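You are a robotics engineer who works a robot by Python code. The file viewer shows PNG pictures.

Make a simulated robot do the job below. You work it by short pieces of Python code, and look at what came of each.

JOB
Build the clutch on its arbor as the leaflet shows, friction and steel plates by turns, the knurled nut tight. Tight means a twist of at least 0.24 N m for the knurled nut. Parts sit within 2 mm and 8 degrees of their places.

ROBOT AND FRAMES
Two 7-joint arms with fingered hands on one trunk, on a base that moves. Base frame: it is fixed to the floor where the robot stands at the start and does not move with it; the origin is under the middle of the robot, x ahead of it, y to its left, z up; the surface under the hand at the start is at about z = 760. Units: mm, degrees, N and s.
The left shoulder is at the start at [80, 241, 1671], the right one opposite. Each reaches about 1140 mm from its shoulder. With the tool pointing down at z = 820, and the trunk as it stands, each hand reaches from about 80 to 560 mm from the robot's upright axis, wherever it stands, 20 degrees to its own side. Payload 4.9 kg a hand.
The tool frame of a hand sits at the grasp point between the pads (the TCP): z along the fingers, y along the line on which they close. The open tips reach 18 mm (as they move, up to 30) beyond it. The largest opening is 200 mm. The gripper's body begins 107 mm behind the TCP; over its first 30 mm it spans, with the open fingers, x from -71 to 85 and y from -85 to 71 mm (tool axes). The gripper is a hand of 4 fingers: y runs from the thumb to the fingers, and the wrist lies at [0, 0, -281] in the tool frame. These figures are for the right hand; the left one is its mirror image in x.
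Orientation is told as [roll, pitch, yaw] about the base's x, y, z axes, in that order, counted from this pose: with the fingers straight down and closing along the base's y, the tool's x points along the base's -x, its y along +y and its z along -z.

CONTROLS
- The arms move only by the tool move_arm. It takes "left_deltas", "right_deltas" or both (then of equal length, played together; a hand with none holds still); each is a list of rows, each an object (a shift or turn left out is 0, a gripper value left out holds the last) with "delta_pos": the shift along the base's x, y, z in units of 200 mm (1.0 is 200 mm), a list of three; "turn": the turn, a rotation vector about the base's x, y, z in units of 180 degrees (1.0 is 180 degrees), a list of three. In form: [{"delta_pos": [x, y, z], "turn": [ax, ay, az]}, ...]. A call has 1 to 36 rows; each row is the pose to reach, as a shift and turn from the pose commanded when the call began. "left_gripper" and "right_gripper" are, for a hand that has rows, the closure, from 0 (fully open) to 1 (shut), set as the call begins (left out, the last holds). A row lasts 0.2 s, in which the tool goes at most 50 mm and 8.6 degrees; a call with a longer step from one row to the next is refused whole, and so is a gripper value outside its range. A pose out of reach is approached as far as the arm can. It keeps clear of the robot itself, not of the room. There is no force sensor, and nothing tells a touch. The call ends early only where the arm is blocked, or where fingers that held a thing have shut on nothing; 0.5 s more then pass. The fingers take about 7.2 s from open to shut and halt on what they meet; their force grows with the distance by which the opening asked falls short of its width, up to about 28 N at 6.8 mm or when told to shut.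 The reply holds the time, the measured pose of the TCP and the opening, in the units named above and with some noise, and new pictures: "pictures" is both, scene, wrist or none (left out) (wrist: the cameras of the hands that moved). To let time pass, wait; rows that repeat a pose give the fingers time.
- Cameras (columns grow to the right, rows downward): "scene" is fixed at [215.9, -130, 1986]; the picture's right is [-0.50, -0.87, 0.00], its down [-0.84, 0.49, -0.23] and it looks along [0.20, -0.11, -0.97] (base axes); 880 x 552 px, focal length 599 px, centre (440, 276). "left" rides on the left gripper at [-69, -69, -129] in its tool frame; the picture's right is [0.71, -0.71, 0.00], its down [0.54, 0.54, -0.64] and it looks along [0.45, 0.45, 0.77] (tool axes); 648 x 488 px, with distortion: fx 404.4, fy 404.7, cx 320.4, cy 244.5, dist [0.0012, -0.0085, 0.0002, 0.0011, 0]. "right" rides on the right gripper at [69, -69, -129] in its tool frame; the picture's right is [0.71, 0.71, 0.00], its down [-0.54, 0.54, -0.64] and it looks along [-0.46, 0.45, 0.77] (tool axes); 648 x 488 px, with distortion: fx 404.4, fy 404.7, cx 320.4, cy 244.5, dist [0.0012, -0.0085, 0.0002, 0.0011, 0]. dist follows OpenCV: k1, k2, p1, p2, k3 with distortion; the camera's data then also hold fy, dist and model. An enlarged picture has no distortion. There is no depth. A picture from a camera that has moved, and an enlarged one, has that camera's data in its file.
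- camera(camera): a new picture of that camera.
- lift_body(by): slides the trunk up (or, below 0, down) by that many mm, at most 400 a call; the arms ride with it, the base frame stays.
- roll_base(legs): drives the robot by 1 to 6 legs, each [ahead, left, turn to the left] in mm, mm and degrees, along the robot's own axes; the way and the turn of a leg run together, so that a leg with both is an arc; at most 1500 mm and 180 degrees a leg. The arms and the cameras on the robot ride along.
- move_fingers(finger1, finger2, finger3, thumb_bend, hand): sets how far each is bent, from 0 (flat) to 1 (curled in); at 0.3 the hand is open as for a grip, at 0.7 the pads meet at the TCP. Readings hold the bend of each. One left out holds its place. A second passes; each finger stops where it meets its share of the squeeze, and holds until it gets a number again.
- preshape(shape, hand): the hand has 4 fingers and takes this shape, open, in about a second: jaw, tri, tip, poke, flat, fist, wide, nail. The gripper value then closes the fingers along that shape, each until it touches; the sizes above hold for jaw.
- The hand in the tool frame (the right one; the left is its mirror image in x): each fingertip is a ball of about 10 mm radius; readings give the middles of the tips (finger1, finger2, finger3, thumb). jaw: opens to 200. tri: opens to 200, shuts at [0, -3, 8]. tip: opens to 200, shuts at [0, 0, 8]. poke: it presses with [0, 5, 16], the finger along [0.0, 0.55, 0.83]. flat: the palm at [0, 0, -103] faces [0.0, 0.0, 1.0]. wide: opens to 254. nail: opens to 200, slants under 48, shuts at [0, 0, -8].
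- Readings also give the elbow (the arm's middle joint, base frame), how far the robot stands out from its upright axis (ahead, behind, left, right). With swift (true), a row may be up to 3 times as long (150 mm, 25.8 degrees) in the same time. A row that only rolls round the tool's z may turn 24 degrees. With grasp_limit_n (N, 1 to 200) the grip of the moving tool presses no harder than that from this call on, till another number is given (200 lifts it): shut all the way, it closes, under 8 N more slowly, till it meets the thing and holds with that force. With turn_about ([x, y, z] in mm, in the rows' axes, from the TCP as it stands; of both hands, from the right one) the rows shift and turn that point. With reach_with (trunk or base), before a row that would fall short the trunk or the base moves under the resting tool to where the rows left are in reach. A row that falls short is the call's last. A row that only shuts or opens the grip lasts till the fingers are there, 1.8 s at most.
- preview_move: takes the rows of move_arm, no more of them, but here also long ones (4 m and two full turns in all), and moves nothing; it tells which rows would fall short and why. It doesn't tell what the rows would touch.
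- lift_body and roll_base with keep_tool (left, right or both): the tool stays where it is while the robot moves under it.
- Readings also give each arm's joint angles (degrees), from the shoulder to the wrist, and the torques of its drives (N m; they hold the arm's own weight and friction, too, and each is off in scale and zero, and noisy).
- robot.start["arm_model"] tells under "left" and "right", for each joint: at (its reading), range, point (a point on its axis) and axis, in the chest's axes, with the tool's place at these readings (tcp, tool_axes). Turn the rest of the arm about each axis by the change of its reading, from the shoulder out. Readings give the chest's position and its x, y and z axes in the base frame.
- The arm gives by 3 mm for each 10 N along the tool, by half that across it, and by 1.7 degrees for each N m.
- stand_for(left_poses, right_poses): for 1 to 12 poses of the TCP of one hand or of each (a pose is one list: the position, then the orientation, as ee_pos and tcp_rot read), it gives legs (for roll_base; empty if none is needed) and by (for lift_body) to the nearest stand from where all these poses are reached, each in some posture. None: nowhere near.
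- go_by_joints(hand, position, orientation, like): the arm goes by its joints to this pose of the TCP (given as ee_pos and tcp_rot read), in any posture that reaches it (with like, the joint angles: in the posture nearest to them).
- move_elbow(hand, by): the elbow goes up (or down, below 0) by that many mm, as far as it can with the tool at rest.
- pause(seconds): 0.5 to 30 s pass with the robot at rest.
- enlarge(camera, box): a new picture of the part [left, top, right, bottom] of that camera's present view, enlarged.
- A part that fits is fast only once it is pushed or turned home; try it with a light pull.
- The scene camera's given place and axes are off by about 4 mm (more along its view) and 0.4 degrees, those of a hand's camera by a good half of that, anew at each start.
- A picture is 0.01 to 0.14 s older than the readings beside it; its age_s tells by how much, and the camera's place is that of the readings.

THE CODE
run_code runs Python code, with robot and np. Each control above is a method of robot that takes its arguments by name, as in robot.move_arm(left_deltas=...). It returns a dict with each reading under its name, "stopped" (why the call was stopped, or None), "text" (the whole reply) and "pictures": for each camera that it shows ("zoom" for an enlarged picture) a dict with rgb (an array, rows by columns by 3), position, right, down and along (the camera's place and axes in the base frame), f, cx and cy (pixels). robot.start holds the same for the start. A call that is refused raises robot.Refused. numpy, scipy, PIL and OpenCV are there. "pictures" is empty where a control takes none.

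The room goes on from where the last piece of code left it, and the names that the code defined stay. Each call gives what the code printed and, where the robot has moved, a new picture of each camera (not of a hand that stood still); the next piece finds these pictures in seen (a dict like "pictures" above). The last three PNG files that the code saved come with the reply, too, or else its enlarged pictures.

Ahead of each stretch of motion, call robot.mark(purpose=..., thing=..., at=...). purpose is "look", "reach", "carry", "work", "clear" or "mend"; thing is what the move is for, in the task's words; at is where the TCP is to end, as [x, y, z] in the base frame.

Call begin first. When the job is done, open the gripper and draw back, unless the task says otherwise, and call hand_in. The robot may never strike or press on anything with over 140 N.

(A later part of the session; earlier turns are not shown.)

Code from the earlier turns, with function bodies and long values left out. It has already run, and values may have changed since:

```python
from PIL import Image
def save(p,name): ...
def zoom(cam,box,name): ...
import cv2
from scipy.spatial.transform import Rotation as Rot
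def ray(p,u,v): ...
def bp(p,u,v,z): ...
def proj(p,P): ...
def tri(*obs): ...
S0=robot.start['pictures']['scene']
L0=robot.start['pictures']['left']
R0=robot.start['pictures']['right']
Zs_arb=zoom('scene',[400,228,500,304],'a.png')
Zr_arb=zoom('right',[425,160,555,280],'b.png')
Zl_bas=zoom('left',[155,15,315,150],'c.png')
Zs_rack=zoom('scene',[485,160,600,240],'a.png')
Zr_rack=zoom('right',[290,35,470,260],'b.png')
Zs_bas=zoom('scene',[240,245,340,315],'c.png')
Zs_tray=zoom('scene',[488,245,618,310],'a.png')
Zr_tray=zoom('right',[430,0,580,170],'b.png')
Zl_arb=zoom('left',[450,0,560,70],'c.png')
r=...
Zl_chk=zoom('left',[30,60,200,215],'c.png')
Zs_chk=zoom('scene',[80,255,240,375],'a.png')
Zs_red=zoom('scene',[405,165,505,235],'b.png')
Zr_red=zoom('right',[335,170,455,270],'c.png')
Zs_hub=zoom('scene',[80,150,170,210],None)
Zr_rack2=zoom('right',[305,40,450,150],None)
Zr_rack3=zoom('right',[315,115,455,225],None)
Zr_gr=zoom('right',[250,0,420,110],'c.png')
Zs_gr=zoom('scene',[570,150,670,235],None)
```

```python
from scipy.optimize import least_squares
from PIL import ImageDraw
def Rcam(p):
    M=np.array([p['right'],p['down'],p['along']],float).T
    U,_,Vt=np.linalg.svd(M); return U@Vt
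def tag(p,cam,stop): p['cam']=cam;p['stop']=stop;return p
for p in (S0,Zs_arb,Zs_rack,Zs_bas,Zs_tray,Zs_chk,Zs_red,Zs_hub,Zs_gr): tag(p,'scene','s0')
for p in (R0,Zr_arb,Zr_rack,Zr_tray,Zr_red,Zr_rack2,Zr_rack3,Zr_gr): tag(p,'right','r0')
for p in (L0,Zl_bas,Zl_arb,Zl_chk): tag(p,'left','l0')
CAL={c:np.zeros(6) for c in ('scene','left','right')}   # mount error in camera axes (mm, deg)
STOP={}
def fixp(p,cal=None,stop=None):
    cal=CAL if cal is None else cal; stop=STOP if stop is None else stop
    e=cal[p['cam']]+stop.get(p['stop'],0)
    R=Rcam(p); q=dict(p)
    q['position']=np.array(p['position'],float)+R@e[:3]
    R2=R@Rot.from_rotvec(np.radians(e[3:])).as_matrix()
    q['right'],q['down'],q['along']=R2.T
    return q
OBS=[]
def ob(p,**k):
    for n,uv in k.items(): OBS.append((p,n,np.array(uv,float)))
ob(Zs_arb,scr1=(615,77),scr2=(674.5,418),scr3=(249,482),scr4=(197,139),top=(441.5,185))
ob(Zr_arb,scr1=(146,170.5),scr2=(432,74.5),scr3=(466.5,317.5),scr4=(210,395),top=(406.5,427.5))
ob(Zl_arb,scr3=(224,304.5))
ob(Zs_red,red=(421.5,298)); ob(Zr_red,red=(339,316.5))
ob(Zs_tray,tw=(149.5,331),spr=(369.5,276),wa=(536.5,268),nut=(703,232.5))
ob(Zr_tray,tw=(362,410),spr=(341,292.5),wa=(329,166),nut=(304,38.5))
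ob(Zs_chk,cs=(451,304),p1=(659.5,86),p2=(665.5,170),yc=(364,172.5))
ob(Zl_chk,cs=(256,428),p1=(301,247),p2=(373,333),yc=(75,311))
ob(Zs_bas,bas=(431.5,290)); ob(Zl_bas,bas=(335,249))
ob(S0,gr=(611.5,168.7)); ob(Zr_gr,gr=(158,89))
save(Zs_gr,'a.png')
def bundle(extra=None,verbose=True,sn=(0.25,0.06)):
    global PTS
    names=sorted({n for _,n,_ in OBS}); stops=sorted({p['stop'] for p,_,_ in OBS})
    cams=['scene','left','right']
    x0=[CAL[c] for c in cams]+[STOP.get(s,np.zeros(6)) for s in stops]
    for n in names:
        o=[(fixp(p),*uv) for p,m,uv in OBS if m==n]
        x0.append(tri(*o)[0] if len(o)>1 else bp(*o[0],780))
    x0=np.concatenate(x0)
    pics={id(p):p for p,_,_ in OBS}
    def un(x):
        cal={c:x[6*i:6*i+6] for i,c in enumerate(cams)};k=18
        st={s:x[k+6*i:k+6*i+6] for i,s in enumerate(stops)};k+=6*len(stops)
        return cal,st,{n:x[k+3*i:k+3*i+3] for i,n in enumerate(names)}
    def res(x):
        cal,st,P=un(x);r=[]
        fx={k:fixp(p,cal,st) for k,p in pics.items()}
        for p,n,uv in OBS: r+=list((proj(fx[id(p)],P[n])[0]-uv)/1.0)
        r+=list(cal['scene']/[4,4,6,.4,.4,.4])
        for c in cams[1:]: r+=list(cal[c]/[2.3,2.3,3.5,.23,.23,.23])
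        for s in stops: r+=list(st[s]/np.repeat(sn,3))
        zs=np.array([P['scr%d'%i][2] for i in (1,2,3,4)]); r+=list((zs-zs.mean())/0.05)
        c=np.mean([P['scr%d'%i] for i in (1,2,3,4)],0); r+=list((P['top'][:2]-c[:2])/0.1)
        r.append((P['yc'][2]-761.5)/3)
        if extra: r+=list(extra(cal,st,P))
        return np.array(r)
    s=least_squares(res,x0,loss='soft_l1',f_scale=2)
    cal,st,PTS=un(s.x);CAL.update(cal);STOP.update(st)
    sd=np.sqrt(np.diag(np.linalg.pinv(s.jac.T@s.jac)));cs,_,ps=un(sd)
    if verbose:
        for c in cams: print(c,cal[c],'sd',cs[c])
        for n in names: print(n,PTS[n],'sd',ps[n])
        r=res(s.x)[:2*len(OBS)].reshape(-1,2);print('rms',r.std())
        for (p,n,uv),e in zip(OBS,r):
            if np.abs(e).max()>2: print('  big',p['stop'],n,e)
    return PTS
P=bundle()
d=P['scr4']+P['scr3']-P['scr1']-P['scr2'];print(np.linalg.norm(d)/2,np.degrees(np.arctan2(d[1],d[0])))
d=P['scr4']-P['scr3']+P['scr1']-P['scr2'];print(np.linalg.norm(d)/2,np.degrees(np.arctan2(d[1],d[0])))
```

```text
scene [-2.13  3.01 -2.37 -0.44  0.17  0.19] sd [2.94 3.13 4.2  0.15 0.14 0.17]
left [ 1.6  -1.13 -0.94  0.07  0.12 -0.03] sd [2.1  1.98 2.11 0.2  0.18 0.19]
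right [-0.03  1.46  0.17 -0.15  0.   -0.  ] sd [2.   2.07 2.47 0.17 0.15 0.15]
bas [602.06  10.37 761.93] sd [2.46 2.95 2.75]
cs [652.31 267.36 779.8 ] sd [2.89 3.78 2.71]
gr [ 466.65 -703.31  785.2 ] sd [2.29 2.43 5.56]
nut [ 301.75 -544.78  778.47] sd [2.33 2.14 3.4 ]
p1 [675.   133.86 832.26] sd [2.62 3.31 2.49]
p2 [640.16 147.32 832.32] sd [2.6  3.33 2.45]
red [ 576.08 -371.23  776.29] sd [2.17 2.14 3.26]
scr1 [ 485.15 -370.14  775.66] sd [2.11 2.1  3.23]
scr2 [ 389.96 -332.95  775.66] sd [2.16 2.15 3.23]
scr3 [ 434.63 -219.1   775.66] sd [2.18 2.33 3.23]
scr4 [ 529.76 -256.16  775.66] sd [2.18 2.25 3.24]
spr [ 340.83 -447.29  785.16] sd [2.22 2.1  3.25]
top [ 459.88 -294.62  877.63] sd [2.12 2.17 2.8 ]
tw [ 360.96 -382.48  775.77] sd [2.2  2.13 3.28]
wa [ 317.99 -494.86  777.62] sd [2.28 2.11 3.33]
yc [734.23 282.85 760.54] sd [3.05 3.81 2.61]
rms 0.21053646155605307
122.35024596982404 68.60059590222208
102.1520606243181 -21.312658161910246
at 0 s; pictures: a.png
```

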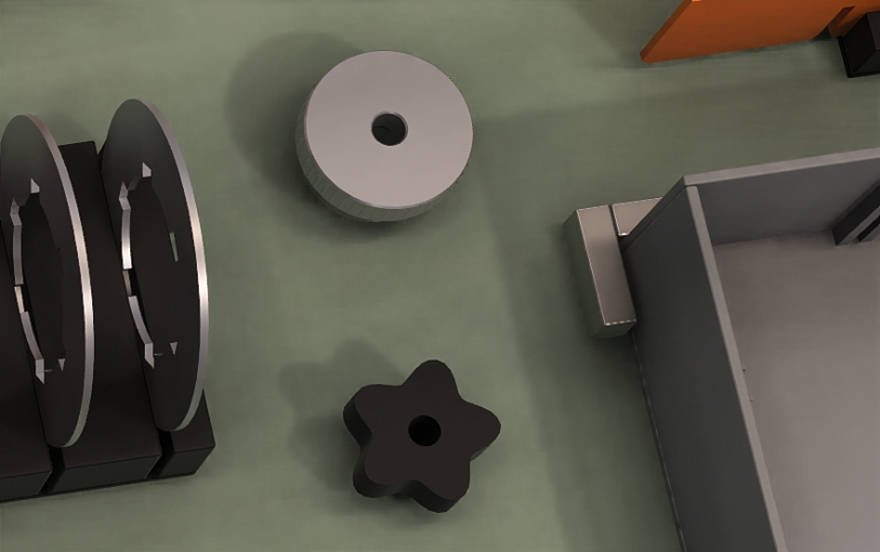

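```python
from scipy.ndimage import map_coordinates, gaussian_filter
TA=-21.35
N_=np.array([np.cos(np.radians(TA)),np.sin(np.radians(TA)),0]);T_=np.array([-N_[1],N_[0],0]);Z_=np.array([0,0,1.])
def nt(P): P=np.array(P);return np.array([P@N_,P@T_,P@Z_]).T
def W(n,t,z): return n*N_+t*T_+z*Z_
def Rz(a): return Rot.from_euler('z',a,degrees=True).as_matrix()
def RV(v): return Rot.from_rotvec(np.radians(np.array(v,float))).as_matrix()
def pol(P,c):
    d=np.array(P)[:2]-np.array(c)[:2]; return np.array([np.hypot(*d),np.degrees(np.arctan2(d[1],d[0])),P[2]])
def T2(*obs): return tri(*[(fixp(p),u,v) for p,u,v in obs])
A=P['top']
print('arbor hex')
for a,b in [((473,284),(333,242)),((441.5,306.5),(353,255)),((476,256),(356,286)),((441,283),(377,299)),((470,219),(326,294)),((464,252),(357,298)),((460,224),(335,304))]:
    X,e=T2((Zs_arb,*a),(Zr_arb,*b));print(pol(X,A),e)
print('basket'); B=P['bas']
for uv in [(334,212),(367,232),(367,270),(335,286),(303,264),(303,227)]: print(pol(bp(fixp(Zl_bas),*uv,B[2]),B))
for a,b in [((655,346),(412,68)),((632,401),(457,102)),((620,306),(391,91)),((589,372),(437,147)),((612,313),(389,110)),((454,469),(499,278)),((597,159),(246,93)),((419,520),(521,295)),((415,32),(114,230)),((340,41),(122,284))]:
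    X,e=T2((Zs_bas,*a),(Zl_bas,*b));print(pol(X,B),e)
print('hub')
q=fixp(Zs_hub)
for z in (780,785):
  H=np.mean([bp(q,*uv,z) for uv in [(364,172),(400,203),(386,250),(336,267),(300,236),(314,189)]],0);print(H,nt(H))
  for uv in [(364,172),(400,203),(386,250),(336,267),(300,236),(314,189),(333,92),(301,103),(441,108),(462,129),(490,224),(480,256),(399,339),(368,348),(259,332),(239,312),(471,222),(463,253)]: print('  ',pol(bp(q,*uv,z),H))
```

```text
arbor hex
[  11.44 -142.86  787.24] [0.44, 0.44]
[ 11.57 159.1  787.19] [0.07, 0.07]
[  11.48 -137.99  814.72] [0.03, 0.03]
[ 11.31 156.8  813.54] [0.34, 0.34]
[ 11.76 -83.43 814.35] [0.21, 0.21]
[   8.13 -142.2   817.44] [0.02, 0.02]
[  8.12 -83.95 817.44] [0.2, 0.2]
basket
[ 11.78 -50.61 761.93]
[  12.37 -108.92  761.93]
[  11.86 -170.17  761.93]
[ 12.24 127.43 761.93]
[ 12.29  68.47 761.93]
[ 11.85   8.81 761.93]
[ 26.82 -80.96 605.29] [6.68, 6.68]
[  24.99 -120.21  608.11] [2.84, 2.84]
[ 27.45 -74.61 650.85] [6.98, 6.98]
[  22.43 -125.14  660.98] [1.73, 1.73]
[ 24.27 -80.46 660.74] [7.45, 7.45]
[ 44.54 178.14 724.35] [21.42, 21.42]
[ 47.18 -46.36 746.94] [25.47, 25.47]
[ 54.29 170.39 720.85] [28.9, 28.9]
[ 45.94 -33.04 879.51] [20.38, 20.38]
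[ 38.26 -21.78 889.49] [12.77, 12.77]
hub
[995.15 222.94 780.  ] [845.69 569.94 780.  ]
   [ 11.98 -39.03 780.  ]
   [ 11.9  -99.97 780.  ]
   [  12.   -159.41  780.  ]
   [ 11.96 140.99 780.  ]
   [ 11.89  80.14 780.  ]
   [ 12.01  20.68 780.  ]
   [ 32.85 -16.4  780.  ]
   [ 32.76  -2.95 780.  ]
   [ 33.18 -62.94 780.  ]
   [ 32.62 -76.23 780.  ]
   [  32.78 -122.1   780.  ]
   [  32.63 -136.29  780.  ]
   [ 33.15 176.58 780.  ]
   [ 32.82 163.93 780.  ]
   [ 33.08 117.36 780.  ]
   [ 32.52 104.79 780.  ]
   [  28.28 -121.41  780.  ]
   [  28.54 -137.12  780.  ]
[991.92 221.5  785.  ] [843.21 567.42 785.  ]
   [ 11.94 -39.03 785.  ]
   [ 11.85 -99.97 785.  ]
   [  11.95 -159.41  785.  ]
   [ 11.91 140.99 785.  ]
   [ 11.84  80.14 785.  ]
   [ 11.96  20.68 785.  ]
   [ 32.71 -16.4  785.  ]
   [ 32.62  -2.95 785.  ]
   [ 33.05 -62.94 785.  ]
   [ 32.48 -76.23 785.  ]
   [  32.64 -122.1   785.  ]
   [  32.49 -136.29  785.  ]
   [ 33.02 176.58 785.  ]
   [ 32.68 163.93 785.  ]
   [ 32.94 117.36 785.  ]
   [ 32.38 104.79 785.  ]
   [  28.16 -121.41  785.  ]
   [  28.42 -137.12  785.  ]
at 0 s; pictures: none, as the robot has not moved
```

```python
print('basket')
for a,b in [((655,346),(521,278)),((632,401),(521,295)),((597,159),(437,147)),((612,313),(499,278)),((589,372),(496,332)),((415,32),(238,72)),((415,53),(246,93)),((340,41),(178,103)),((419,520),(404,427)),((556,101),(389,110)),((570,92),(391,91)),((383,94),(218,90)),((462,473),(439,443)),((380,501),(386,465))]:
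    X,e=T2((Zs_bas,*a),(Zl_bas,*b));print(pol(X,B),e)
print('rack')
for n,a,b in [('F1 tab near-top',(239,310),(Zr_rack3,515,406)),('F1 tab far-top',(200,120),(Zr_rack3,307,473)),('F3 tab near-top',(488,274),(Zr_rack3,446,193)),('F3 far-top',(447,85),(Zr_rack3,221,274)),('F2 near-top',(364,292),(Zr_rack3,482,303)),('rack corner top',(735,403),(Zr_rack2,424,51)),('rack corner bottom',(716,434),(Zr_rack2,408,22))]:
    X,e=T2((Zs_rack,*a),b);print(n,nt(X),e)
for n in P: print(n,nt(P[n]))
q=fixp(S0)
for n,uv,z in [('lf3',(164,226),760),('lf4',(360,199),760),('lf1',(384,172),760),('lf2',(575,146),760),('green',(115,238),775),('edge',(82,382),760),('edge2',(780,284),760),('back',(76,106),760),('star',(617,216),780),('boxcorner',(659,177),830),('boxcorner',(659,177),800)]:
    print(n,nt(bp(q,*uv,z)))
t0=nt(bp(q,164,226,760))[1];o,d=ray(q,95,102);print('leaflet top',nt(o+d*(t0-o@T_)/(d@T_)))
t0=nt(bp(q,384,172,760))[1];o,d=ray(q,360,40);print('leaflet top',nt(o+d*(t0-o@T_)/(d@T_)))
X,e=T2((S0,586,9),(R0,86,266));print(nt(X),e)
```

```text
basket
[  64.1  -137.21  779.17] [2.21, 2.21]
[  62.3  -148.94  762.1 ] [0.0, 0.0]
[ 56.44 -90.19 792.68] [0.08, 0.08]
[  56.28 -133.38  793.13] [0.13, 0.13]
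[  56.92 -150.28  793.94] [0.67, 0.67]
[ 61.98 -30.62 794.08] [0.4, 0.4]
[ 56.32 -30.79 794.11] [0.2, 0.2]
[ 62.06 -12.49 795.7 ] [0.08, 0.08]
[ 62.51 151.04 766.42] [0.03, 0.03]
[ 57.8  -73.06 798.2 ] [0.52, 0.52]
[ 61.8  -72.01 793.36] [0.0, 0.0]
[ 56.29 -13.24 761.52] [0.32, 0.32]
[ 59.97 169.83 802.1 ] [0.2, 0.2]
[ 62.37 148.37 794.89] [0.02, 0.02]
rack
F1 tab near-top [ 615.33 -245.28  872.82] [0.13, 0.13]
F1 tab far-top [ 675.31 -244.87  870.53] [0.86, 0.86]
F3 tab near-top [ 615.26 -317.29  872.83] [0.26, 0.26]
F3 far-top [ 675.28 -317.11  870.68] [1.18, 1.18]
F2 near-top [ 615.27 -281.46  872.59] [0.11, 0.11]
rack corner top [ 590.98 -405.13  787.19] [0.23, 0.23]
rack corner bottom [ 590.58 -405.48  759.1 ] [0.35, 0.35]
bas [556.96 228.85 761.93]
cs [510.21 486.5  779.8 ]
gr [ 690.67 -485.16  785.2 ]
nut [ 479.38 -397.53  778.47]
p1 [579.95 370.42 832.26]
p2 [542.6  370.27 832.32]
red [ 671.7  -136.03  776.29]
scr1 [ 586.62 -168.11  775.66]
scr2 [ 484.41 -168.13  775.66]
scr3 [484.57 -45.83 775.66]
scr4 [586.67 -45.71 775.66]
spr [ 480.29 -292.5   785.16]
top [ 535.58 -106.97  877.63]
tw [ 475.44 -224.82  775.77]
wa [ 476.33 -345.13  777.62]
yc [580.87 530.75 760.54]
lf3 [719.97 481.2  760.  ]
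lf4 [716.59  59.41 760.  ]
lf1 [770.51  -0.17 760.  ]
lf2 [ 766.99 -425.6   760.  ]
green [703.4  577.93 775.  ]
edge [415.04 661.68 760.  ]
edge2 [ 395.31 -787.33  760.  ]
back [1032.47  661.28  760.  ]
star [ 588.23 -474.78  780.  ]
boxcorner [ 643.3  -560.74  830.  ]
boxcorner [ 653.61 -574.24  800.  ]
leaflet top [ 870.59  481.2  1016.71]
leaflet top [ 908.88   -0.17 1035.94]
[ 918.06 -417.97 1020.35] [2.04, 2.04]
at 0 s; pictures: none, as the robot has not moved
```

```python
def cyl(r,a,z): a=np.radians(a);return np.stack(np.broadcast_arrays(r*np.cos(a),r*np.sin(a),z),-1).astype(float)
class Mdl:
    def __init__(s): s.P=[];s.D=[];s.F=[];s.G=[]
    def seg(s,a,b,n=4,g=''):
        a=np.array(a,float);b=np.array(b,float);u=(np.arange(n)+.5)/n*.8+.1
        s.P.append(a+(b-a)*u[:,None]);s.D.append(np.tile((b-a)/np.linalg.norm(b-a),(n,1)));s.G+=[g]*n
    def arc(s,r,z,a0=0,a1=360,n=72,g='',c=(0,0,0)):
        a=a0+(a1-a0)*(np.arange(n)+.5)/n; s.P.append(cyl(r,a,z)+c);s.D.append(cyl(1,a+90,0));s.G+=[g]*n
    def loop(s,V,n=4,g=''):
        for i in range(len(V)): s.seg(V[i],V[(i+1)%len(V)],n,g)
    def strip(s,A,B,close=False):
        A=np.array(A);B=np.array(B)
        if close: A=np.vstack([A,A[:1]]);B=np.vstack([B,B[:1]])
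        s.F.append(np.stack([A[:-1],A[1:],B[1:]],1));s.F.append(np.stack([A[:-1],B[1:],B[:-1]],1))
    def rev(s,prof,a0=0,a1=360,n=36):
        a=np.linspace(a0,a1,n+1)
        for (r0,z0),(r1,z1) in zip(prof[:-1],prof[1:]): s.strip(cyl(r0,a,z0),cyl(r1,a,z1))
    def done(s):
        s.P=np.vstack(s.P);s.D=np.vstack(s.D);s.F=np.vstack(s.F) if len(s.F) else np.zeros((0,3,3));s.G=np.array(s.G);return s
    def at(s,R,t):
        m=Mdl();m.P=s.P@R.T+t;m.D=s.D@R.T;m.F=s.F@R.T+t;m.G=s.G;return m
def join(*ms,occ=()):
    m=Mdl();m.P=np.vstack([a.P for a in ms]);m.D=np.vstack([a.D for a in ms]);m.F=np.vstack([a.F for a in list(ms)+list(occ)]);m.G=np.concatenate([a.G for a in ms]);return m
H6=np.arange(6)*60.
def m_arbor(d):   # origin: top of the disc; hex corners at 0 deg
    m=Mdl();m.arc(d['rd'],0,g='disc');m.rev([(0,0),(d['rd'],0),(d['rd']+.5,-.5),(d['rd']+.5,-13)])
    a=cyl(d['rh'],H6,0);b=cyl(d['rh'],H6,d['h1']);c=cyl(d['rh2'],H6,d['h2'])
    m.loop(a,g='hex0');m.loop(b,g='hex');m.loop(c,g='hex')
    for i in range(6): m.seg(a[i],b[i],6,'hex');m.seg(b[i],c[i],2,'hex')
    m.strip(a,b,True);m.strip(b,c,True);m.strip(c,c*[0,0,1],True)
    m.arc(d['rt'],d['ht'],n=24,g='top');m.rev([(5,d['h2']),(5,d['ht']-1),(d['rt'],d['ht']),(0,d['ht'])],n=12)
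    for sx in (-1,1):
        for sy in (-1,1): m.arc(d['rs'],d['hs'],n=16,g='screw',c=(sx*d['sx'],sy*d['sy'],0))
    return m.done()
def m_basket(d):  # origin: underside; hex corners at 0, slots at 30
    m=Mdl();a=cyl(d['rh'],H6,d['hf']);m.loop(a,6,'hex');m.strip(a,a*[1,1,0],True)
    m.rev([(d['rh'],d['hf']),(d['ro'],d['hf']),(d['ro'],0)])
    ri,ro,h1,h2,w,c,cw=[d[k] for k in ('ri','ro','h1','h2','w','c','cw')]
    m.arc(ro,0,g='bot')
    for k in H6:
        m.arc(ri,h1,k-w,k+w,8,'w');m.arc(ro,h1,k-w,k+w,8,'w');m.arc(ri+c,h2,k-w+cw,k+w-cw,8,'w');m.arc(ro-d['co'],h2,k-w+cw,k+w-cw,8,'w');m.arc(ri,d['hf'],k-w,k+w,8,'fl')
        m.rev([(ri,d['hf']),(ri,h1),(ro,h1),(ro,d['hf'])],k-w,k+w,6);m.rev([(ri,h1),(ri+c,h2),(ro-d['co'],h2),(ro,h1)],k-w+cw,k+w-cw,6)
        for sg in (-1,1):
            q=[cyl(r,k+sg*w,z) for r,z in [(ri,d['hf']),(ri,h1),(ro,h1),(ro,d['hf'])]]
            m.seg(q[0],q[1],6,'v');m.seg(q[3],q[2],6,'v');m.seg(q[1],q[2],2,'v');m.strip([q[0],q[1]],[q[3],q[2]])
    return m.done()
def m_hub(d):     # origin: underside; hex corners at 0, teeth at 30
    m=Mdl();h,hf,rb,rt,w=[d[k] for k in ('h','hf','rb','rt','w')]
    a=cyl(d['rh'],H6,h);m.loop(a,6,'hex');m.strip(a,a*[1,1,0],True)
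    m.arc(d['ro'],hf,g='fl');m.arc(d['ro'],0,g='bot');m.rev([(d['rh'],h),(rb,h),(rb,hf),(d['ro'],hf),(d['ro'],0)])
    wa=np.degrees(np.arcsin(w/rb));x0=np.sqrt(rb*rb-w*w)
    for k in H6+30:
        m.arc(rb,h,k+wa,k+60-wa,8,'boss');m.arc(rb,hf,k+wa,k+60-wa,6,'root')
        q=np.array([[x0,-w,h],[rt,-w,h],[rt,w,h],[x0,w,h]])@Rz(k).T;q0=q.copy();q0[:,2]=hf
        for i in range(3): m.seg(q[i],q[i+1],3,'tooth')
        for i in (1,2): m.seg(q[i],q0[i],4,'tv')
        m.strip(q,q0);m.strip(q[:2],q[:1:-1])
    return m.done()
def m_fric(d):    # origin: middle; tabs at 0
    m=Mdl();ro,ri,rt,w,h,ht=[d[k] for k in ('ro','ri','rt','w','h','ht')]
    m.rev([(ri,h),(ro,h),(ro,-h),(ri,-h),(ri,h)]);wa=np.degrees(np.arcsin(w/ro));x0=np.sqrt(ro*ro-w*w)
    for sg in (-1,1):
        m.arc(ri,sg*h,g='in')
        for k in H6:
            m.arc(ro,sg*h,k+wa,k+60-wa,10,'out')
            q=np.array([[x0,-w,sg*ht],[rt,-w,sg*ht],[rt,w,sg*ht],[x0,w,sg*ht]])@Rz(k).T
            for i in range(3): m.seg(q[i],q[i+1],4,'tab')
            m.strip(q[:2],q[:1:-1])
            if sg>0: m.strip(q,q*[1,1,-1])
    return m.done()
def m_steel(d):   # origin: middle; notches at 0
    m=Mdl();ro,ri,rt,w,h=[d[k] for k in ('ro','ri','rt','w','h')]
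    m.rev([(rt,h),(ro,h),(ro,-h),(rt,-h),(rt,h)]);wa=np.degrees(np.arcsin(w/ri));x0=np.sqrt(ri*ri-w*w);w2=d['w2']
    for k in H6: m.rev([(rt,h),(ri,h),(ri,-h),(rt,-h)],k+wa,k+60-wa,5)
    for sg in (-1,1):
        m.arc(ro,sg*h,g='out',n=96)
        for k in H6:
            m.arc(ri,sg*h,k+wa,k+60-wa,8,'in')
            q=np.array([[x0,-w,sg*h],[rt,-w2,sg*h],[rt,w2,sg*h],[x0,w,sg*h]])@Rz(k).T
            for i in range(3): m.seg(q[i],q[i+1],3,'notch')
    return m.done()
def m_ring(d):    # origin: top face
    m=Mdl();m.arc(d['ro'],0,g='out');m.arc(d['ri'],0,n=48,g='in');m.arc(d['ro']+d.get('c',0),-d['h'],g='bot');m.arc(d['ri'],-d['h'],n=48,g='inb')
    c=d.get('c',0);m.rev([(d['ri'],0),(d['ro'],0),(d['ro']+c,-c-1e-3),(d['ro']+c,-d['h']),(d['ri'],-d['h']),(d['ri'],0)]);return m.done()
def m_red(d):     # origin: underside
    m=Mdl();m.arc(d['ro'],d['hf'],g='out');m.arc(d['ro']+.5,0,g='bot');m.arc(d['rb'],d['h'],n=48,g='boss');m.arc(d['rb']+.5,d['hf'],n=48,g='root');m.arc(d['ri'],d['h'],n=32,g='in')
    m.rev([(d['ri'],0),(d['ri'],d['h']),(d['rb'],d['h']),(d['rb']+.5,d['hf']),(d['ro'],d['hf']),(d['ro']+.5,0)]);return m.done()
def visible(o,P,F,eps=0.7):
    if len(F)==0: return np.ones(len(P),bool)
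    d=P-o;L=np.linalg.norm(d,axis=1);d=d/L[:,None]
    e1=F[:,1]-F[:,0];e2=F[:,2]-F[:,0];s=o-F[:,0];n=np.cross(e1,e2);q=np.cross(s,e1);w=np.cross(e2,s)
    with np.errstate(all='ignore'):
        det=-(d@n.T);u=(d@w.T)/det;v=(d@q.T)/det;t=(s*n).sum(1)[None]/det
        return ~((u>=0)&(v>=0)&(u+v<=1)&(t>0)&(t<L[:,None]-eps)).any(1)
def prep(p):
    if '_g' not in p:
        I=p['rgb'].astype(np.float32);p['_g']=gaussian_filter(np.log(I+12),(1,1,0))
        J=gaussian_filter(I,(2,2,0));p['_blue']=cv2.dilate(((J[...,2]>J[...,0]*1.35+4)&(J[...,1]>J[...,0]*1.1)).astype(np.uint8),np.ones((7,7),np.uint8))>0
    return p['_g']
def edges(p,m,w,skip=(),thr=0.012,noblue=True):
    G=prep(p);q=fixp(p);uv=proj(q,m.P);tv=proj(q,m.P+m.D*.05)-uv;tv/=np.linalg.norm(tv,axis=1)[:,None]+1e-12;nv=np.stack([-tv[:,1],tv[:,0]],1)
    Hh,Ww=G.shape[:2]
    ok=(uv[:,0]>3)&(uv[:,1]>3)&(uv[:,0]<Ww-3)&(uv[:,1]<Hh-3)&~np.isin(m.G,skip)&((m.P-q['position'])@q['along']>10)
    i=np.where(ok)[0];i=i[visible(q['position'],m.P[i],m.F)]
    if noblue: i=i[~p['_blue'][uv[i,1].astype(int),uv[i,0].astype(int)]]
    if '_mask' in p: i=i[~p['_mask'][uv[i,1].astype(int),uv[i,0].astype(int)]]
    s=np.arange(-w-1,w+1.01,.5);X=uv[i,None]+nv[i,None]*s[None,:,None]-.5
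    V=np.stack([map_coordinates(G[...,c],[X[...,1],X[...,0]],order=1,mode='nearest') for c in range(3)],-1)
    g=np.linalg.norm(V[:,2:]-V[:,:-2],axis=2)/1.732;s=s[1:-1]
    pk=(g[:,1:-1]>=g[:,2:])&(g[:,1:-1]>=g[:,:-2]);sc=np.sqrt(g[:,1:-1])*pk*np.exp(-.5*(s[1:-1]/(w*.8))**2)
    j=sc.argmax(1)+1;r=np.arange(len(i));a,b,c=g[r,j-1],g[r,j],g[r,j+1]
    off=s[j]+.5*np.clip(.5*(a-c)/(a-2*b+c-1e-9),-.5,.5);k=(b>thr)&(sc.max(1)>0)
    return i[k],(uv[i]+nv[i]*off[:,None])[k],nv[i][k],i
def fit(fn,d,free,views,ws=(12,8,5,3,2.5),skip=(),prior=None,noblue=True,quiet=False):
    d=dict(d);free=free.split() if isinstance(free,str) else free;Q=[fixp(p) for p in views];d0=dict(d)
    for w in ws:
        m=fn(d);E=[edges(p,m,w,skip,noblue=noblue) for p in views];x0=np.array([d[k] for k in free],float)
        def res(x):
            dd={**d,**dict(zip(free,x0+x))};m=fn(dd)
            r=[((proj(q,m.P[e[0]])-e[1])*e[2]).sum(1) for q,e in zip(Q,E)]
            r.append(x*.02)
            if prior: r.append(np.repeat([(dd[k]-d0[k])/s/10 for k,s in prior.items()],100))
            return np.concatenate(r)
        def jac(x):
            r=res(x);return np.stack([(res(x+1e-3*e)-r)/1e-3 for e in np.eye(len(x))],1)
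        s=least_squares(res,np.zeros(len(free)),jac,loss='cauchy',f_scale=max(.6,w/4),max_nfev=15)
        d.update(zip(free,map(float,x0+s.x)))
    n=sum(len(e[0]) for e in E);r=res(s.x)[:n];d['_in']=int((abs(r)<1).sum())
    if not quiet: print({k:round(d[k],2) for k in free},'vis',sum(len(e[3]) for e in E),'found',n,'inl',d['_in'],'med %.2f'%np.median(abs(r)))
    return d
def over(p,m,name=None,skip=(),col=(0,255,0),im=None):
    q=fixp(p);im=Image.fromarray(p['rgb']) if im is None else im;D=ImageDraw.Draw(im)
    k=visible(q['position'],m.P,m.F)&~np.isin(m.G,skip)
    for u,v in proj(q,m.P[k])-.5: D.rectangle([round(u-.5),round(v-.5),round(u+.5),round(v+.5)],fill=col)
    if name: im.save(name)
    return im
def side(ims,name):
    o=Image.new('RGB',(sum(i.width for i in ims),max(i.height for i in ims)));x=0
    for i in ims: o.paste(i,(x,0));x+=i.width
    o.save(name)
def pose(d): return RV([d.get('rx',0),d.get('ry',0),d.get('rz',0)])@d.get('R0',np.eye(3))@Rz(d.get('a',0)),np.array([d['x'],d['y'],d['z']])
def placed(f): return lambda d:f(d).at(*pose(d))
fA,fB,fH,fF,fS,fRing,fRed=map(placed,(m_arbor,m_basket,m_hub,m_fric,m_steel,m_ring,m_red))
dA=dict(x=459.88,y=-294.6,z=787.3,a=-21.4,rd=38.5,rh=11.5,rh2=8.1,h1=27,h2=30,rt=4.1,ht=90.3,rs=3.8,hs=-11.6,sx=51.08,sy=61.17)
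dA=fit(fA,dA,'x y z a rd rh rh2 h1 h2 rt ht rs hs sx sy',[Zs_arb,Zr_arb],ws=(6,4,3,2))
side([over(Zs_arb,fA(dA)),over(Zr_arb,fA(dA))],'a.png')
dB=dict(x=B[0],y=B[1],z=758.5,a=8.7,rh=12,hf=4,ro=62.3,ri=56.3,h1=35.5,h2=39,w=21.2,c=2,co=0,cw=2)
dB=fit(fB,dB,'x y z a rh hf ro ri h1 h2 w c co',[Zs_bas,Zl_bas],ws=(6,4,3,2))
side([over(Zs_bas,fB(dB)),over(Zl_bas,fB(dB))],'b.png')
dH=dict(x=992,y=221.5,z=758.5,a=20.5,rh=11.9,h=26.5,hf=4,rb=28.2,rt=32.5,w=3.8,ro=54)
dH=fit(fH,dH,'x y a rh h hf rb rt w ro',[Zs_hub],ws=(12,8,6,4,3,2))
over(Zs_hub,fH(dH),'c.png')
```

```text
{'x': 459.77, 'y': -294.56, 'z': 787.17, 'a': -21.4, 'rd': 39.73, 'rh': 11.53, 'rh2': 8.16, 'h1': 27.34, 'h2': 30.66, 'rt': 3.98, 'ht': 90.69, 'rs': 4.1, 'hs': -11.95, 'sx': 51.18, 'sy': 61.21} vis 485 found 477 inl 418 med 0.32
{'x': 602.0, 'y': 10.43, 'z': 757.38, 'a': 7.93, 'rh': 12.02, 'hf': 4.7, 'ro': 62.34, 'ri': 56.03, 'h1': 35.05, 'h2': 38.03, 'w': 22.21, 'c': 1.69, 'co': 0.03} vis 779 found 660 inl 541 med 0.26
{'x': 993.49, 'y': 222.22, 'a': 20.66, 'rh': 11.97, 'h': 24.11, 'hf': 4.12, 'rb': 28.08, 'rt': 32.64, 'w': 4.06, 'ro': 53.19} vis 294 found 236 inl 221 med 0.16
at 0 s; pictures: a.png, b.png, c.png
```

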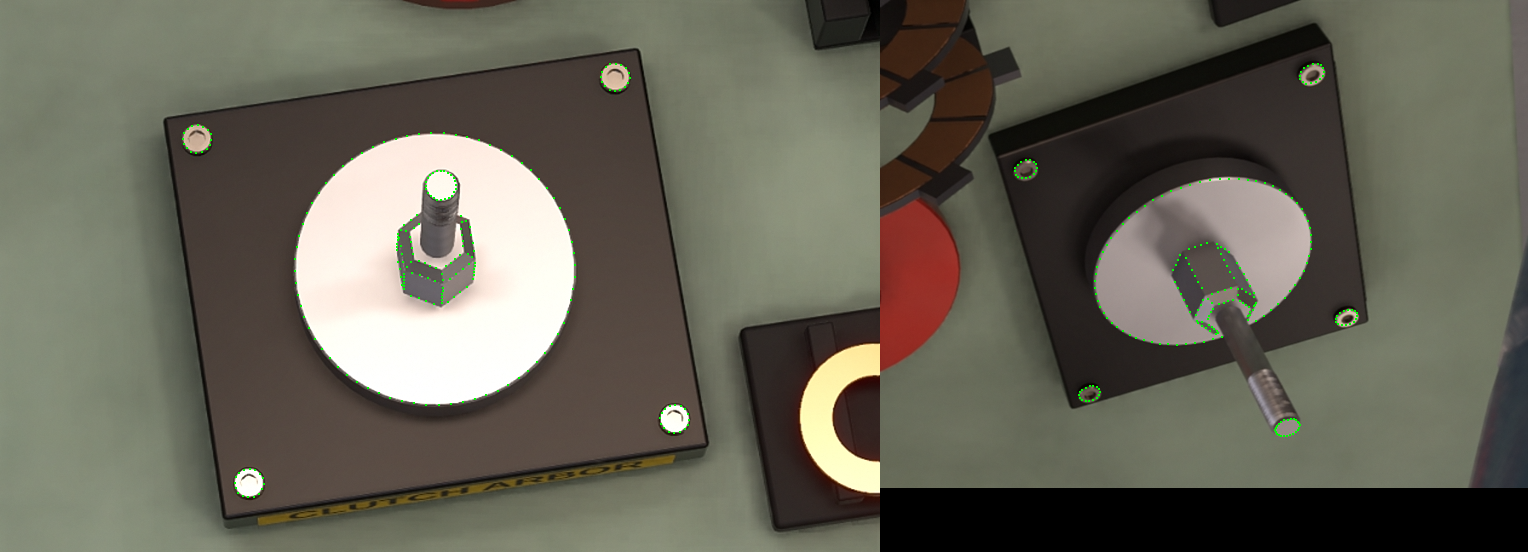

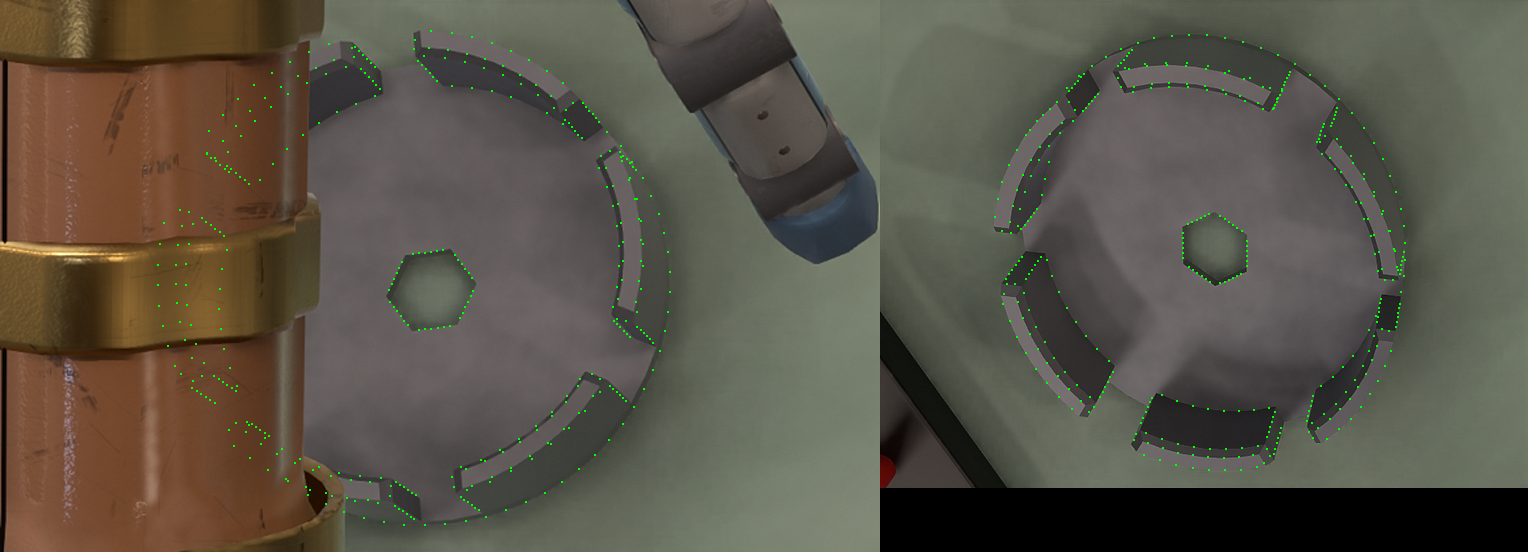

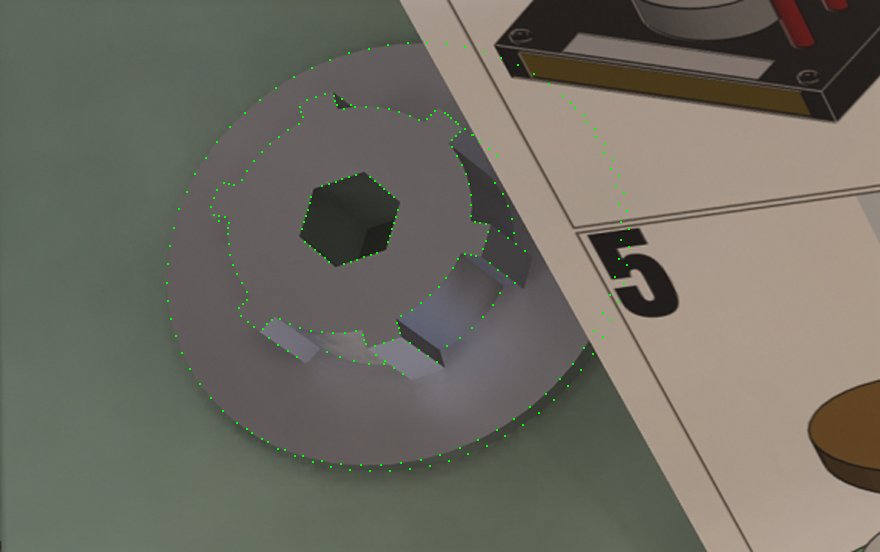

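```python
RU=np.array([N_,Z_,-T_]).T   # upright plate: its x along n, its y up
dFs=[];dSs=[]
for t in (-245.2,-281.3,-317.3):
    c=W(645.2,t,819.5);d=dict(x=c[0],y=c[1],z=c[2],R0=RU,rx=0,ry=0,rz=0,a=0,ro=55,ri=36,rt=63,w=6,h=2.2,ht=1.5)
    d=fit(fF,d,'x y z rx ry rz',[Zs_rack,Zr_rack3],ws=(8,6,4),quiet=True)
    d=fit(fF,d,'x y z rx ry rz ro ri rt w h ht',[Zs_rack,Zr_rack3],ws=(5,4,3,2));dFs.append(d);print(nt(pose(d)[1]))
for t in (-353.3,-389.3):
    c=W(645.2,t,819.5);d=dict(x=c[0],y=c[1],z=c[2],R0=RU,rx=0,ry=0,rz=0,a=30,ro=54,ri=29,rt=33.5,w=5,w2=5,h=1.5)
    d=fit(fS,d,'x y z ro',[Zs_rack,Zr_rack2],ws=(12,8,6,4),quiet=True)
    d=fit(fS,d,'x y z rx ry rz ro ri rt w w2 h',[Zs_rack,Zr_rack2],ws=(5,4,3,2));dSs.append(d);print(nt(pose(d)[1]))
m=join(*[fF(d) for d in dFs],*[fS(d) for d in dSs])
side([over(Zs_rack,m),over(Zr_rack3,m)],'a.png')
dR=dict(x=P['red'][0],y=P['red'][1],z=758.5,ro=48,hf=7,h=17.8,rb=17.5,ri=5.3)
dR=fit(fRed,dR,'x y z ro hf h rb ri',[Zs_red,Zr_red],ws=(8,6,4,3,2))
side([over(Zr_rack2,m),over(Zr_red,fRed(dR))],'b.png')
sm={}
for n,ro,ri,h in [('tw',21,12,3),('spr',12,7,20),('wa',17,5.5,4),('nut',15,5.5,12)]:
    d=dict(x=P[n][0],y=P[n][1],z=P[n][2],ro=ro,ri=ri,h=h)
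    sm[n]=fit(fRing,d,'x y z ro ri h',[Zs_tray,Zr_tray],ws=(4,3,2),noblue=False,skip=('inb',))
m=join(*[fRing(d) for d in sm.values()])
side([over(Zs_tray,m),over(Zr_tray,m)],'c.png')
```

```text
{'x': 511.86, 'y': -463.51, 'z': 819.48, 'rx': 0.13, 'ry': -0.0, 'rz': 0.03, 'ro': 53.55, 'ri': 35.57, 'rt': 62.14, 'w': 7.07, 'h': 2.03, 'ht': 1.55} vis 575 found 471 inl 368 med 0.38
[ 645.48 -245.35  819.48]
{'x': 498.79, 'y': -497.15, 'z': 819.45, 'rx': 0.06, 'ry': 0.0, 'rz': 0.0, 'ro': 53.69, 'ri': 35.81, 'rt': 62.18, 'w': 7.2, 'h': 2.06, 'ht': 1.53} vis 576 found 460 inl 373 med 0.43
[ 645.56 -281.44  819.45]
{'x': 485.74, 'y': -530.77, 'z': 819.69, 'rx': 0.48, 'ry': 1.33, 'rz': 0.02, 'ro': 53.85, 'ri': 35.48, 'rt': 62.12, 'w': 5.7, 'h': 1.96, 'ht': 1.59} vis 576 found 448 inl 347 med 0.51
[ 645.64 -317.5   819.69]
{'x': 472.54, 'y': -564.32, 'z': 814.65, 'rx': -0.75, 'ry': -1.77, 'rz': 0.12, 'ro': 53.09, 'ri': 28.75, 'rt': 33.37, 'w': 4.24, 'w2': 4.57, 'h': 1.4} vis 562 found 436 inl 338 med 0.30
[ 645.56 -353.56  814.65]
{'x': 459.37, 'y': -597.87, 'z': 814.53, 'rx': 0.57, 'ry': 1.7, 'rz': 0.15, 'ro': 53.17, 'ri': 28.68, 'rt': 32.66, 'w': 5.3, 'w2': 6.72, 'h': 1.38} vis 564 found 419 inl 319 med 0.37
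[ 645.51 -389.6   814.53]
{'x': 576.03, 'y': -371.19, 'z': 767.25, 'ro': 52.01, 'hf': -1.05, 'h': 9.2, 'rb': 19.09, 'ri': 5.44} vis 494 found 454 inl 370 med 0.35
{'x': 360.98, 'y': -382.41, 'z': 775.96, 'ro': 21.86, 'ri': 12.36, 'h': -0.01} vis 384 found 384 inl 303 med 0.32
{'x': 340.62, 'y': -446.97, 'z': 785.61, 'ro': 12.14, 'ri': 7.15, 'h': 19.83} vis 312 found 311 inl 276 med 0.35
{'x': 317.83, 'y': -494.51, 'z': 777.64, 'ro': 17.98, 'ri': 5.65, 'h': -0.1} vis 384 found 379 inl 300 med 0.43
{'x': 301.73, 'y': -544.6, 'z': 778.36, 'ro': 15.92, 'ri': 5.49, 'h': 12.93} vis 281 found 280 inl 225 med 0.33
at 0 s; pictures: a.png, b.png, c.png
```

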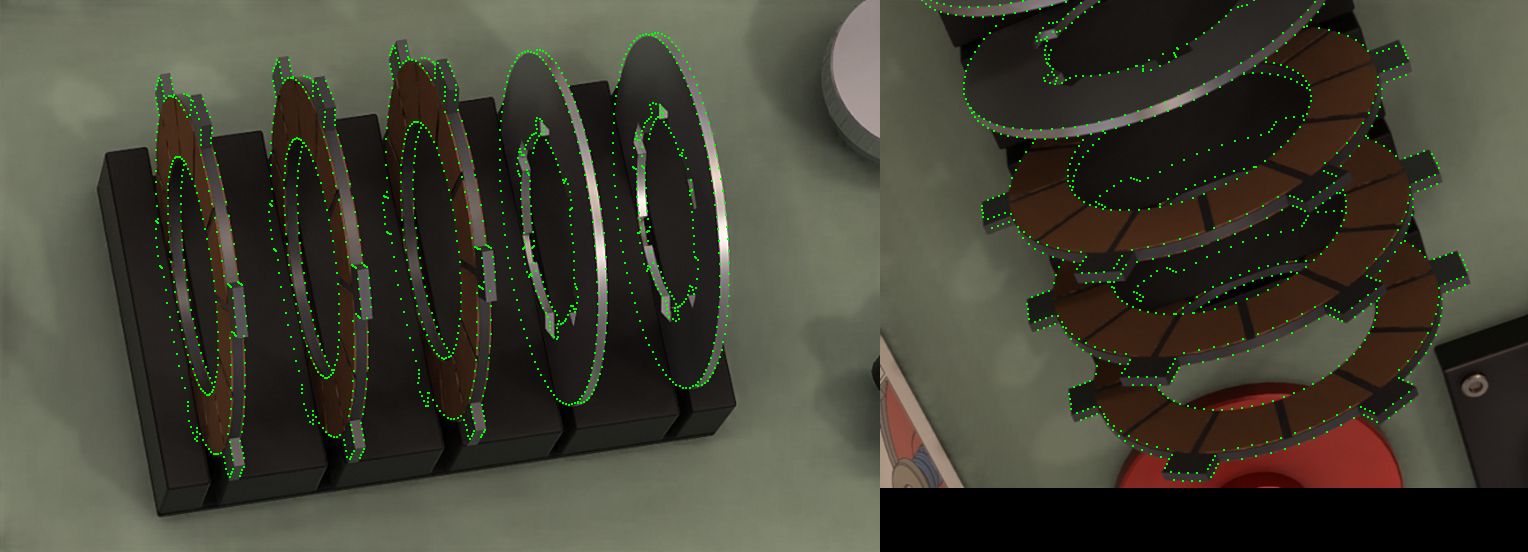

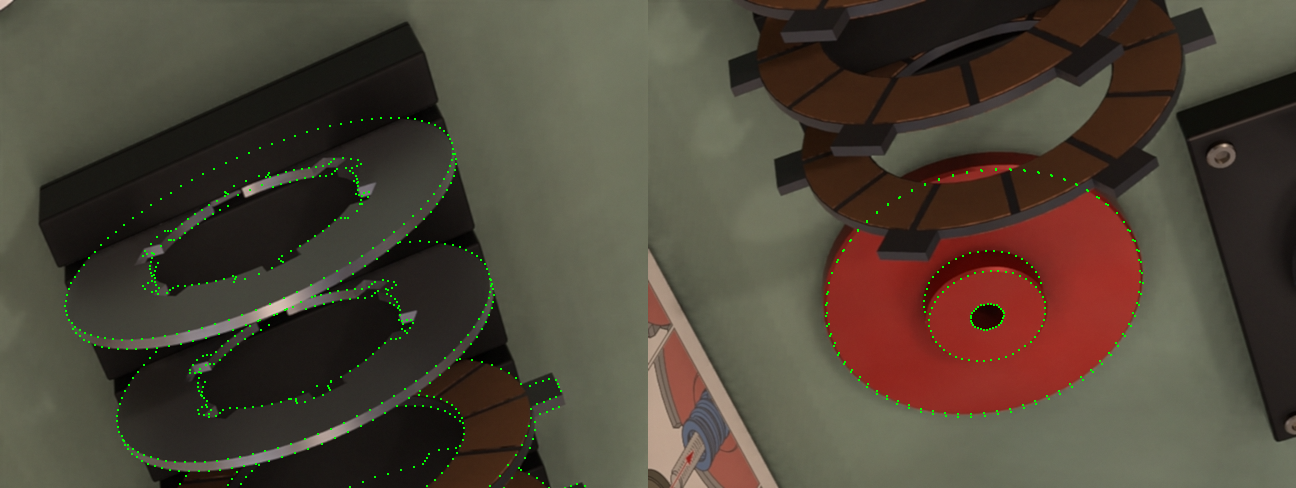

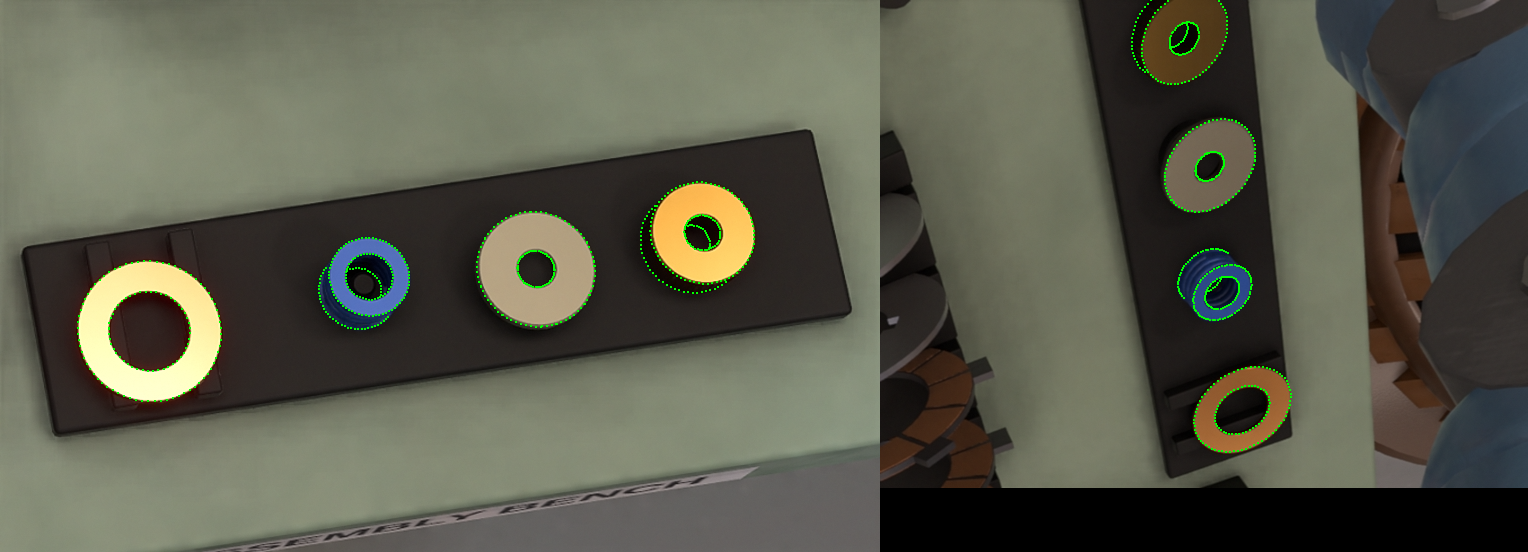

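```python
RT0=np.diag([-1.,1,-1])
def Rrpy(r): return Rot.from_euler('xyz',r,degrees=True).as_matrix()@RT0
def rpy(R): return Rot.from_matrix(R@RT0).as_euler('xyz',degrees=True)
def Rdown(y): return Rz(y)@RT0
AM=robot.start['arm_model']
def fk(h,q):
    a=AM[h];R=np.eye(3);t=np.zeros(3);pts=[]
    for i in range(7):
        p=np.array(a['point'][i]);pts.append(R@p+t);ax=np.array(a['axis'][i]);Ri=RV(ax/np.linalg.norm(ax)*(q[i]-a['at'][i]))
        t=t+R@(p-Ri@p);R=R@Ri
    return R@np.array(a['tcp'])+t,R@np.array(a['tool_axes']).T,pts
def ik(h,p,R,ch,hd,q0=None):
    rg=np.array(AM[h]['range']);Rc=Rz(hd);pl=Rc.T@(p-ch);Rl=Rc.T@R
    q0=np.array(q0 if q0 is not None else [0,40,0,60,0,-90,0.])
    def res(q):
        P,Rr,_=fk(h,q);mg=np.minimum(q-rg[:,0],rg[:,1]-q)
        return np.r_[P-pl,Rot.from_matrix(Rr@Rl.T).as_rotvec()*300,np.maximum(0,15-mg)*.05,q[2]*.002]
    s=least_squares(res,q0,bounds=(rg[:,0],rg[:,1]),max_nfev=60);q=s.x
    return q,np.linalg.norm(s.fun[:6]),Rc@fk(h,q)[2][3]+ch
AX=pose(dA)[1]*[1,1,0]
RLp=RV(-N_*65)@Rdown(TA-90);RRp=RV(N_*60)@Rdown(TA-90)
RLq=Rz(-90)@RV(N_*90)@RLp;RRq=Rz(60)@RV(-N_*90)@RRp
print(nt(RLp.T),nt(RRp.T),nt(RLq.T),nt(RRq.T),sep='\n')
poses=[('left','bask',np.array([602,10,795.]),Rdown(-97)),('left','arb',AX+[0,0,825],Rdown(-126)),('left','arbhi',AX+[0,0,935],Rdown(-126)),('left','hub',np.array([993,222,795.]),Rdown(-159)),
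('left','F1',W(645,-228,828),RLp),('left','F3',W(645,-300,828),RLp),('left','Fpl',AX+[0,0,822],RLq),('left','Fplhi',AX+[0,0,915],RLq),('left','Fpl30',AX+[0,0,822],Rz(60)@RLq),
('right','S2',W(645,-406,824),RRp),('right','Spl',AX+[0,0,852],RRq),('right','Splhi',AX+[0,0,915],RRq),('right','tw',W(475,-225,790),Rdown(-111)),('right','nut',W(479,-397,790),Rdown(-111)),('right','nuthi',W(479,-397,860),Rdown(-111)),('right','red',W(672,-136,790),Rdown(-111)),('right','arbhi',AX+[0,0,915],Rdown(-111))]
for n,t,hd,dz in [(60,70,-30,-300),(50,110,-30,-330)]:
    ch=W(n,t,1670+dz);print('stand',n,t,hd,dz,ch)
    for h,nm,p,R in poses:
        sh=ch+Rz(hd)@np.array(AM[h]['point'][1]);q,e,el=ik(h,p,R,ch,hd)
        print('  ',h,nm,'dist %.0f'%np.linalg.norm(p-281*R[:,2]-sh),q.round(0),'err %.1f'%e,'elbow',nt(el).round(0))
r=robot.stand_for(left_poses=[list(map(float,np.r_[p,rpy(R)])) for h,_,p,R in poses if h=='left'],right_poses=[list(map(float,np.r_[p,rpy(R)])) for h,_,p,R in poses if h=='right']);print(r['text'])
Zs_box=zoom('scene',[620,150,760,295],'a.png');tag(Zs_box,'scene','s0')
zoom('scene',[100,300,700,552],'b.png')
```

```text
[[-0.    0.42 -0.91]
 [ 1.   -0.   -0.  ]
 [-0.   -0.91 -0.42]]
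[[-0.    0.5   0.87]
 [ 1.    0.    0.  ]
 [ 0.    0.87 -0.5 ]]
[[ 0.91  0.    0.42]
 [ 0.   -1.   -0.  ]
 [ 0.42  0.   -0.91]]
[[-0.75  0.43 -0.5 ]
 [ 0.5   0.87 -0.  ]
 [ 0.43 -0.25 -0.87]]
stand 60 70 -30 -300 [  81.37   43.35 1370.  ]
   left bask dist 490 [ -98.  -36.   70.  122.   35. -106.   65.] err 0.0 elbow [281. 528. 998.]
   left arb dist 608 [  11.   30.  -69.  102.   30. -111.   60.] err 0.1 elbow [412. 272. 992.]
   left arbhi dist 568 [  15.   62.  -89.  109.   64. -100.   85.] err 0.0 elbow [ 569.  303. 1161.]
   left hub dist 781 [  25.   39.   10.   62.   -7. -100.  -73.] err 0.0 elbow [ 469.  394. 1046.]
   left F1 dist 692 [-21.  12.   0.  85.  59. -66.  20.] err 0.0 elbow [286. 234. 941.]
   left F3 dist 724 [-28.  17.   0.  77.  58. -60.  22.] err 0.0 elbow [310. 199. 955.]
   left Fpl dist 559 [ -46.    6.   -5.  110.  -21. -102.  -38.] err 0.0 elbow [220. 227. 930.]
   left Fplhi dist 517 [ -77.   13.   30.  118.  -29. -111.  -50.] err 0.0 elbow [203. 166. 943.]
   left Fpl30 dist 664 [ -96.   36.   68.   91.  -59. -103.   -4.] err 0.0 elbow [ 141.   27. 1015.]
   right S2 dist 830 [  55.   50.  -68.   43.  103. -100.  -24.] err 0.0 elbow [ 293. -475. 1100.]
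   right Spl dist 441 [ -24.  -10.   -7.  130.  -25. -100.  -46.] err 0.0 elbow [  65. -181.  923.]
   right Splhi dist 405 [  31.  -10.  -59.  135.  -31. -105.  -58.] err 0.0 elbow [  78. -112.  927.]
   right tw dist 484 [  88.  -31.  -67.  123.  -30. -108.  -43.] err 0.1 elbow [163.  32. 977.]
   right nut dist 533 [ -56.   30.   99.  115.  -31. -108.  -63.] err 0.1 elbow [277. -46. 979.]
   right nuthi dist 497 [ -90.  -52.   79.  121.   52. -101.   22.] err 0.0 elbow [  87. -524. 1089.]
   right red dist 648 [  19.   22.  -41.   94.   15. -110.   16.] err 0.0 elbow [ 284. -241.  967.]
   right arbhi dist 475 [  96.  -55.  -84.  124.  -57. -105.  -47.] err 0.0 elbow [ 234.  165. 1110.]
stand 50 110 -30 -330 [  86.62   84.25 1340.  ]
   left bask dist 489 [-107.  -32.   79.  122.   34. -112.   67.] err 0.0 elbow [298. 529. 956.]
   left arb dist 629 [   8.   44.  -76.   98.   44. -106.   71.] err 0.0 elbow [ 477.  295. 1024.]
   left arbhi dist 597 [   9.   66.  -85.  104.   67. -100.   86.] err 0.0 elbow [ 570.  303. 1159.]
   left hub dist 766 [  15.   40.   23.   66.  -15. -103.  -75.] err 0.0 elbow [ 474.  390. 1021.]
   left F1 dist 698 [-24.  16.   0.  83.  57. -65.  24.] err 0.0 elbow [298. 252. 921.]
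   left F3 dist 734 [-30.  22.   0.  75.  56. -59.  25.] err 0.0 elbow [321. 213. 940.]
   left Fpl dist 579 [ -54.   12.    2.  107.  -23. -105.  -39.] err 0.0 elbow [226. 222. 912.]
   left Fplhi dist 543 [ -95.   27.   54.  113.  -42. -106.  -61.] err 0.0 elbow [142. 115. 952.]
   left Fpl30 dist 687 [ -91.   40.   63.   86.  -62. -104.   -3.] err 0.1 elbow [ 149.   37. 1010.]
   right S2 dist 846 [  52.   58.  -75.   34.  112. -102.  -29.] err 0.0 elbow [ 312. -450. 1113.]
   right Spl dist 419 [   6.   -9.  -28.  133.  -25. -100.  -57.] err 0.0 elbow [  58. -108.  894.]
   right Splhi dist 386 [  44.   -7.  -66.  138.  -27. -109.  -63.] err 0.0 elbow [ 96. -83. 895.]
   right tw dist 480 [ 103.  -37.  -74.  124.  -37. -108.  -55.] err 0.0 elbow [221.  89. 975.]
   right nut dist 542 [ -42.   46.   99.  113.  -46. -100.  -80.] err 0.0 elbow [ 378.    3. 1026.]
   right nuthi dist 511 [ -38.   57.   97.  119.  -57. -100.  -88.] err 0.0 elbow [ 431.   12. 1090.]
   right red dist 643 [  24.   25.  -44.   95.   19. -112.   15.] err 0.0 elbow [ 286. -230.  949.]
   right arbhi dist 471 [ 104.  -57.  -88.  125.  -61. -107.  -54.] err 0.0 elbow [ 269.  195. 1095.]
legs: [[75.0, 75.0, 0.0], [0.0, 0.0, -30.0]]
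by: -600.0
at 0 s; pictures: scene, a.png, b.png
```

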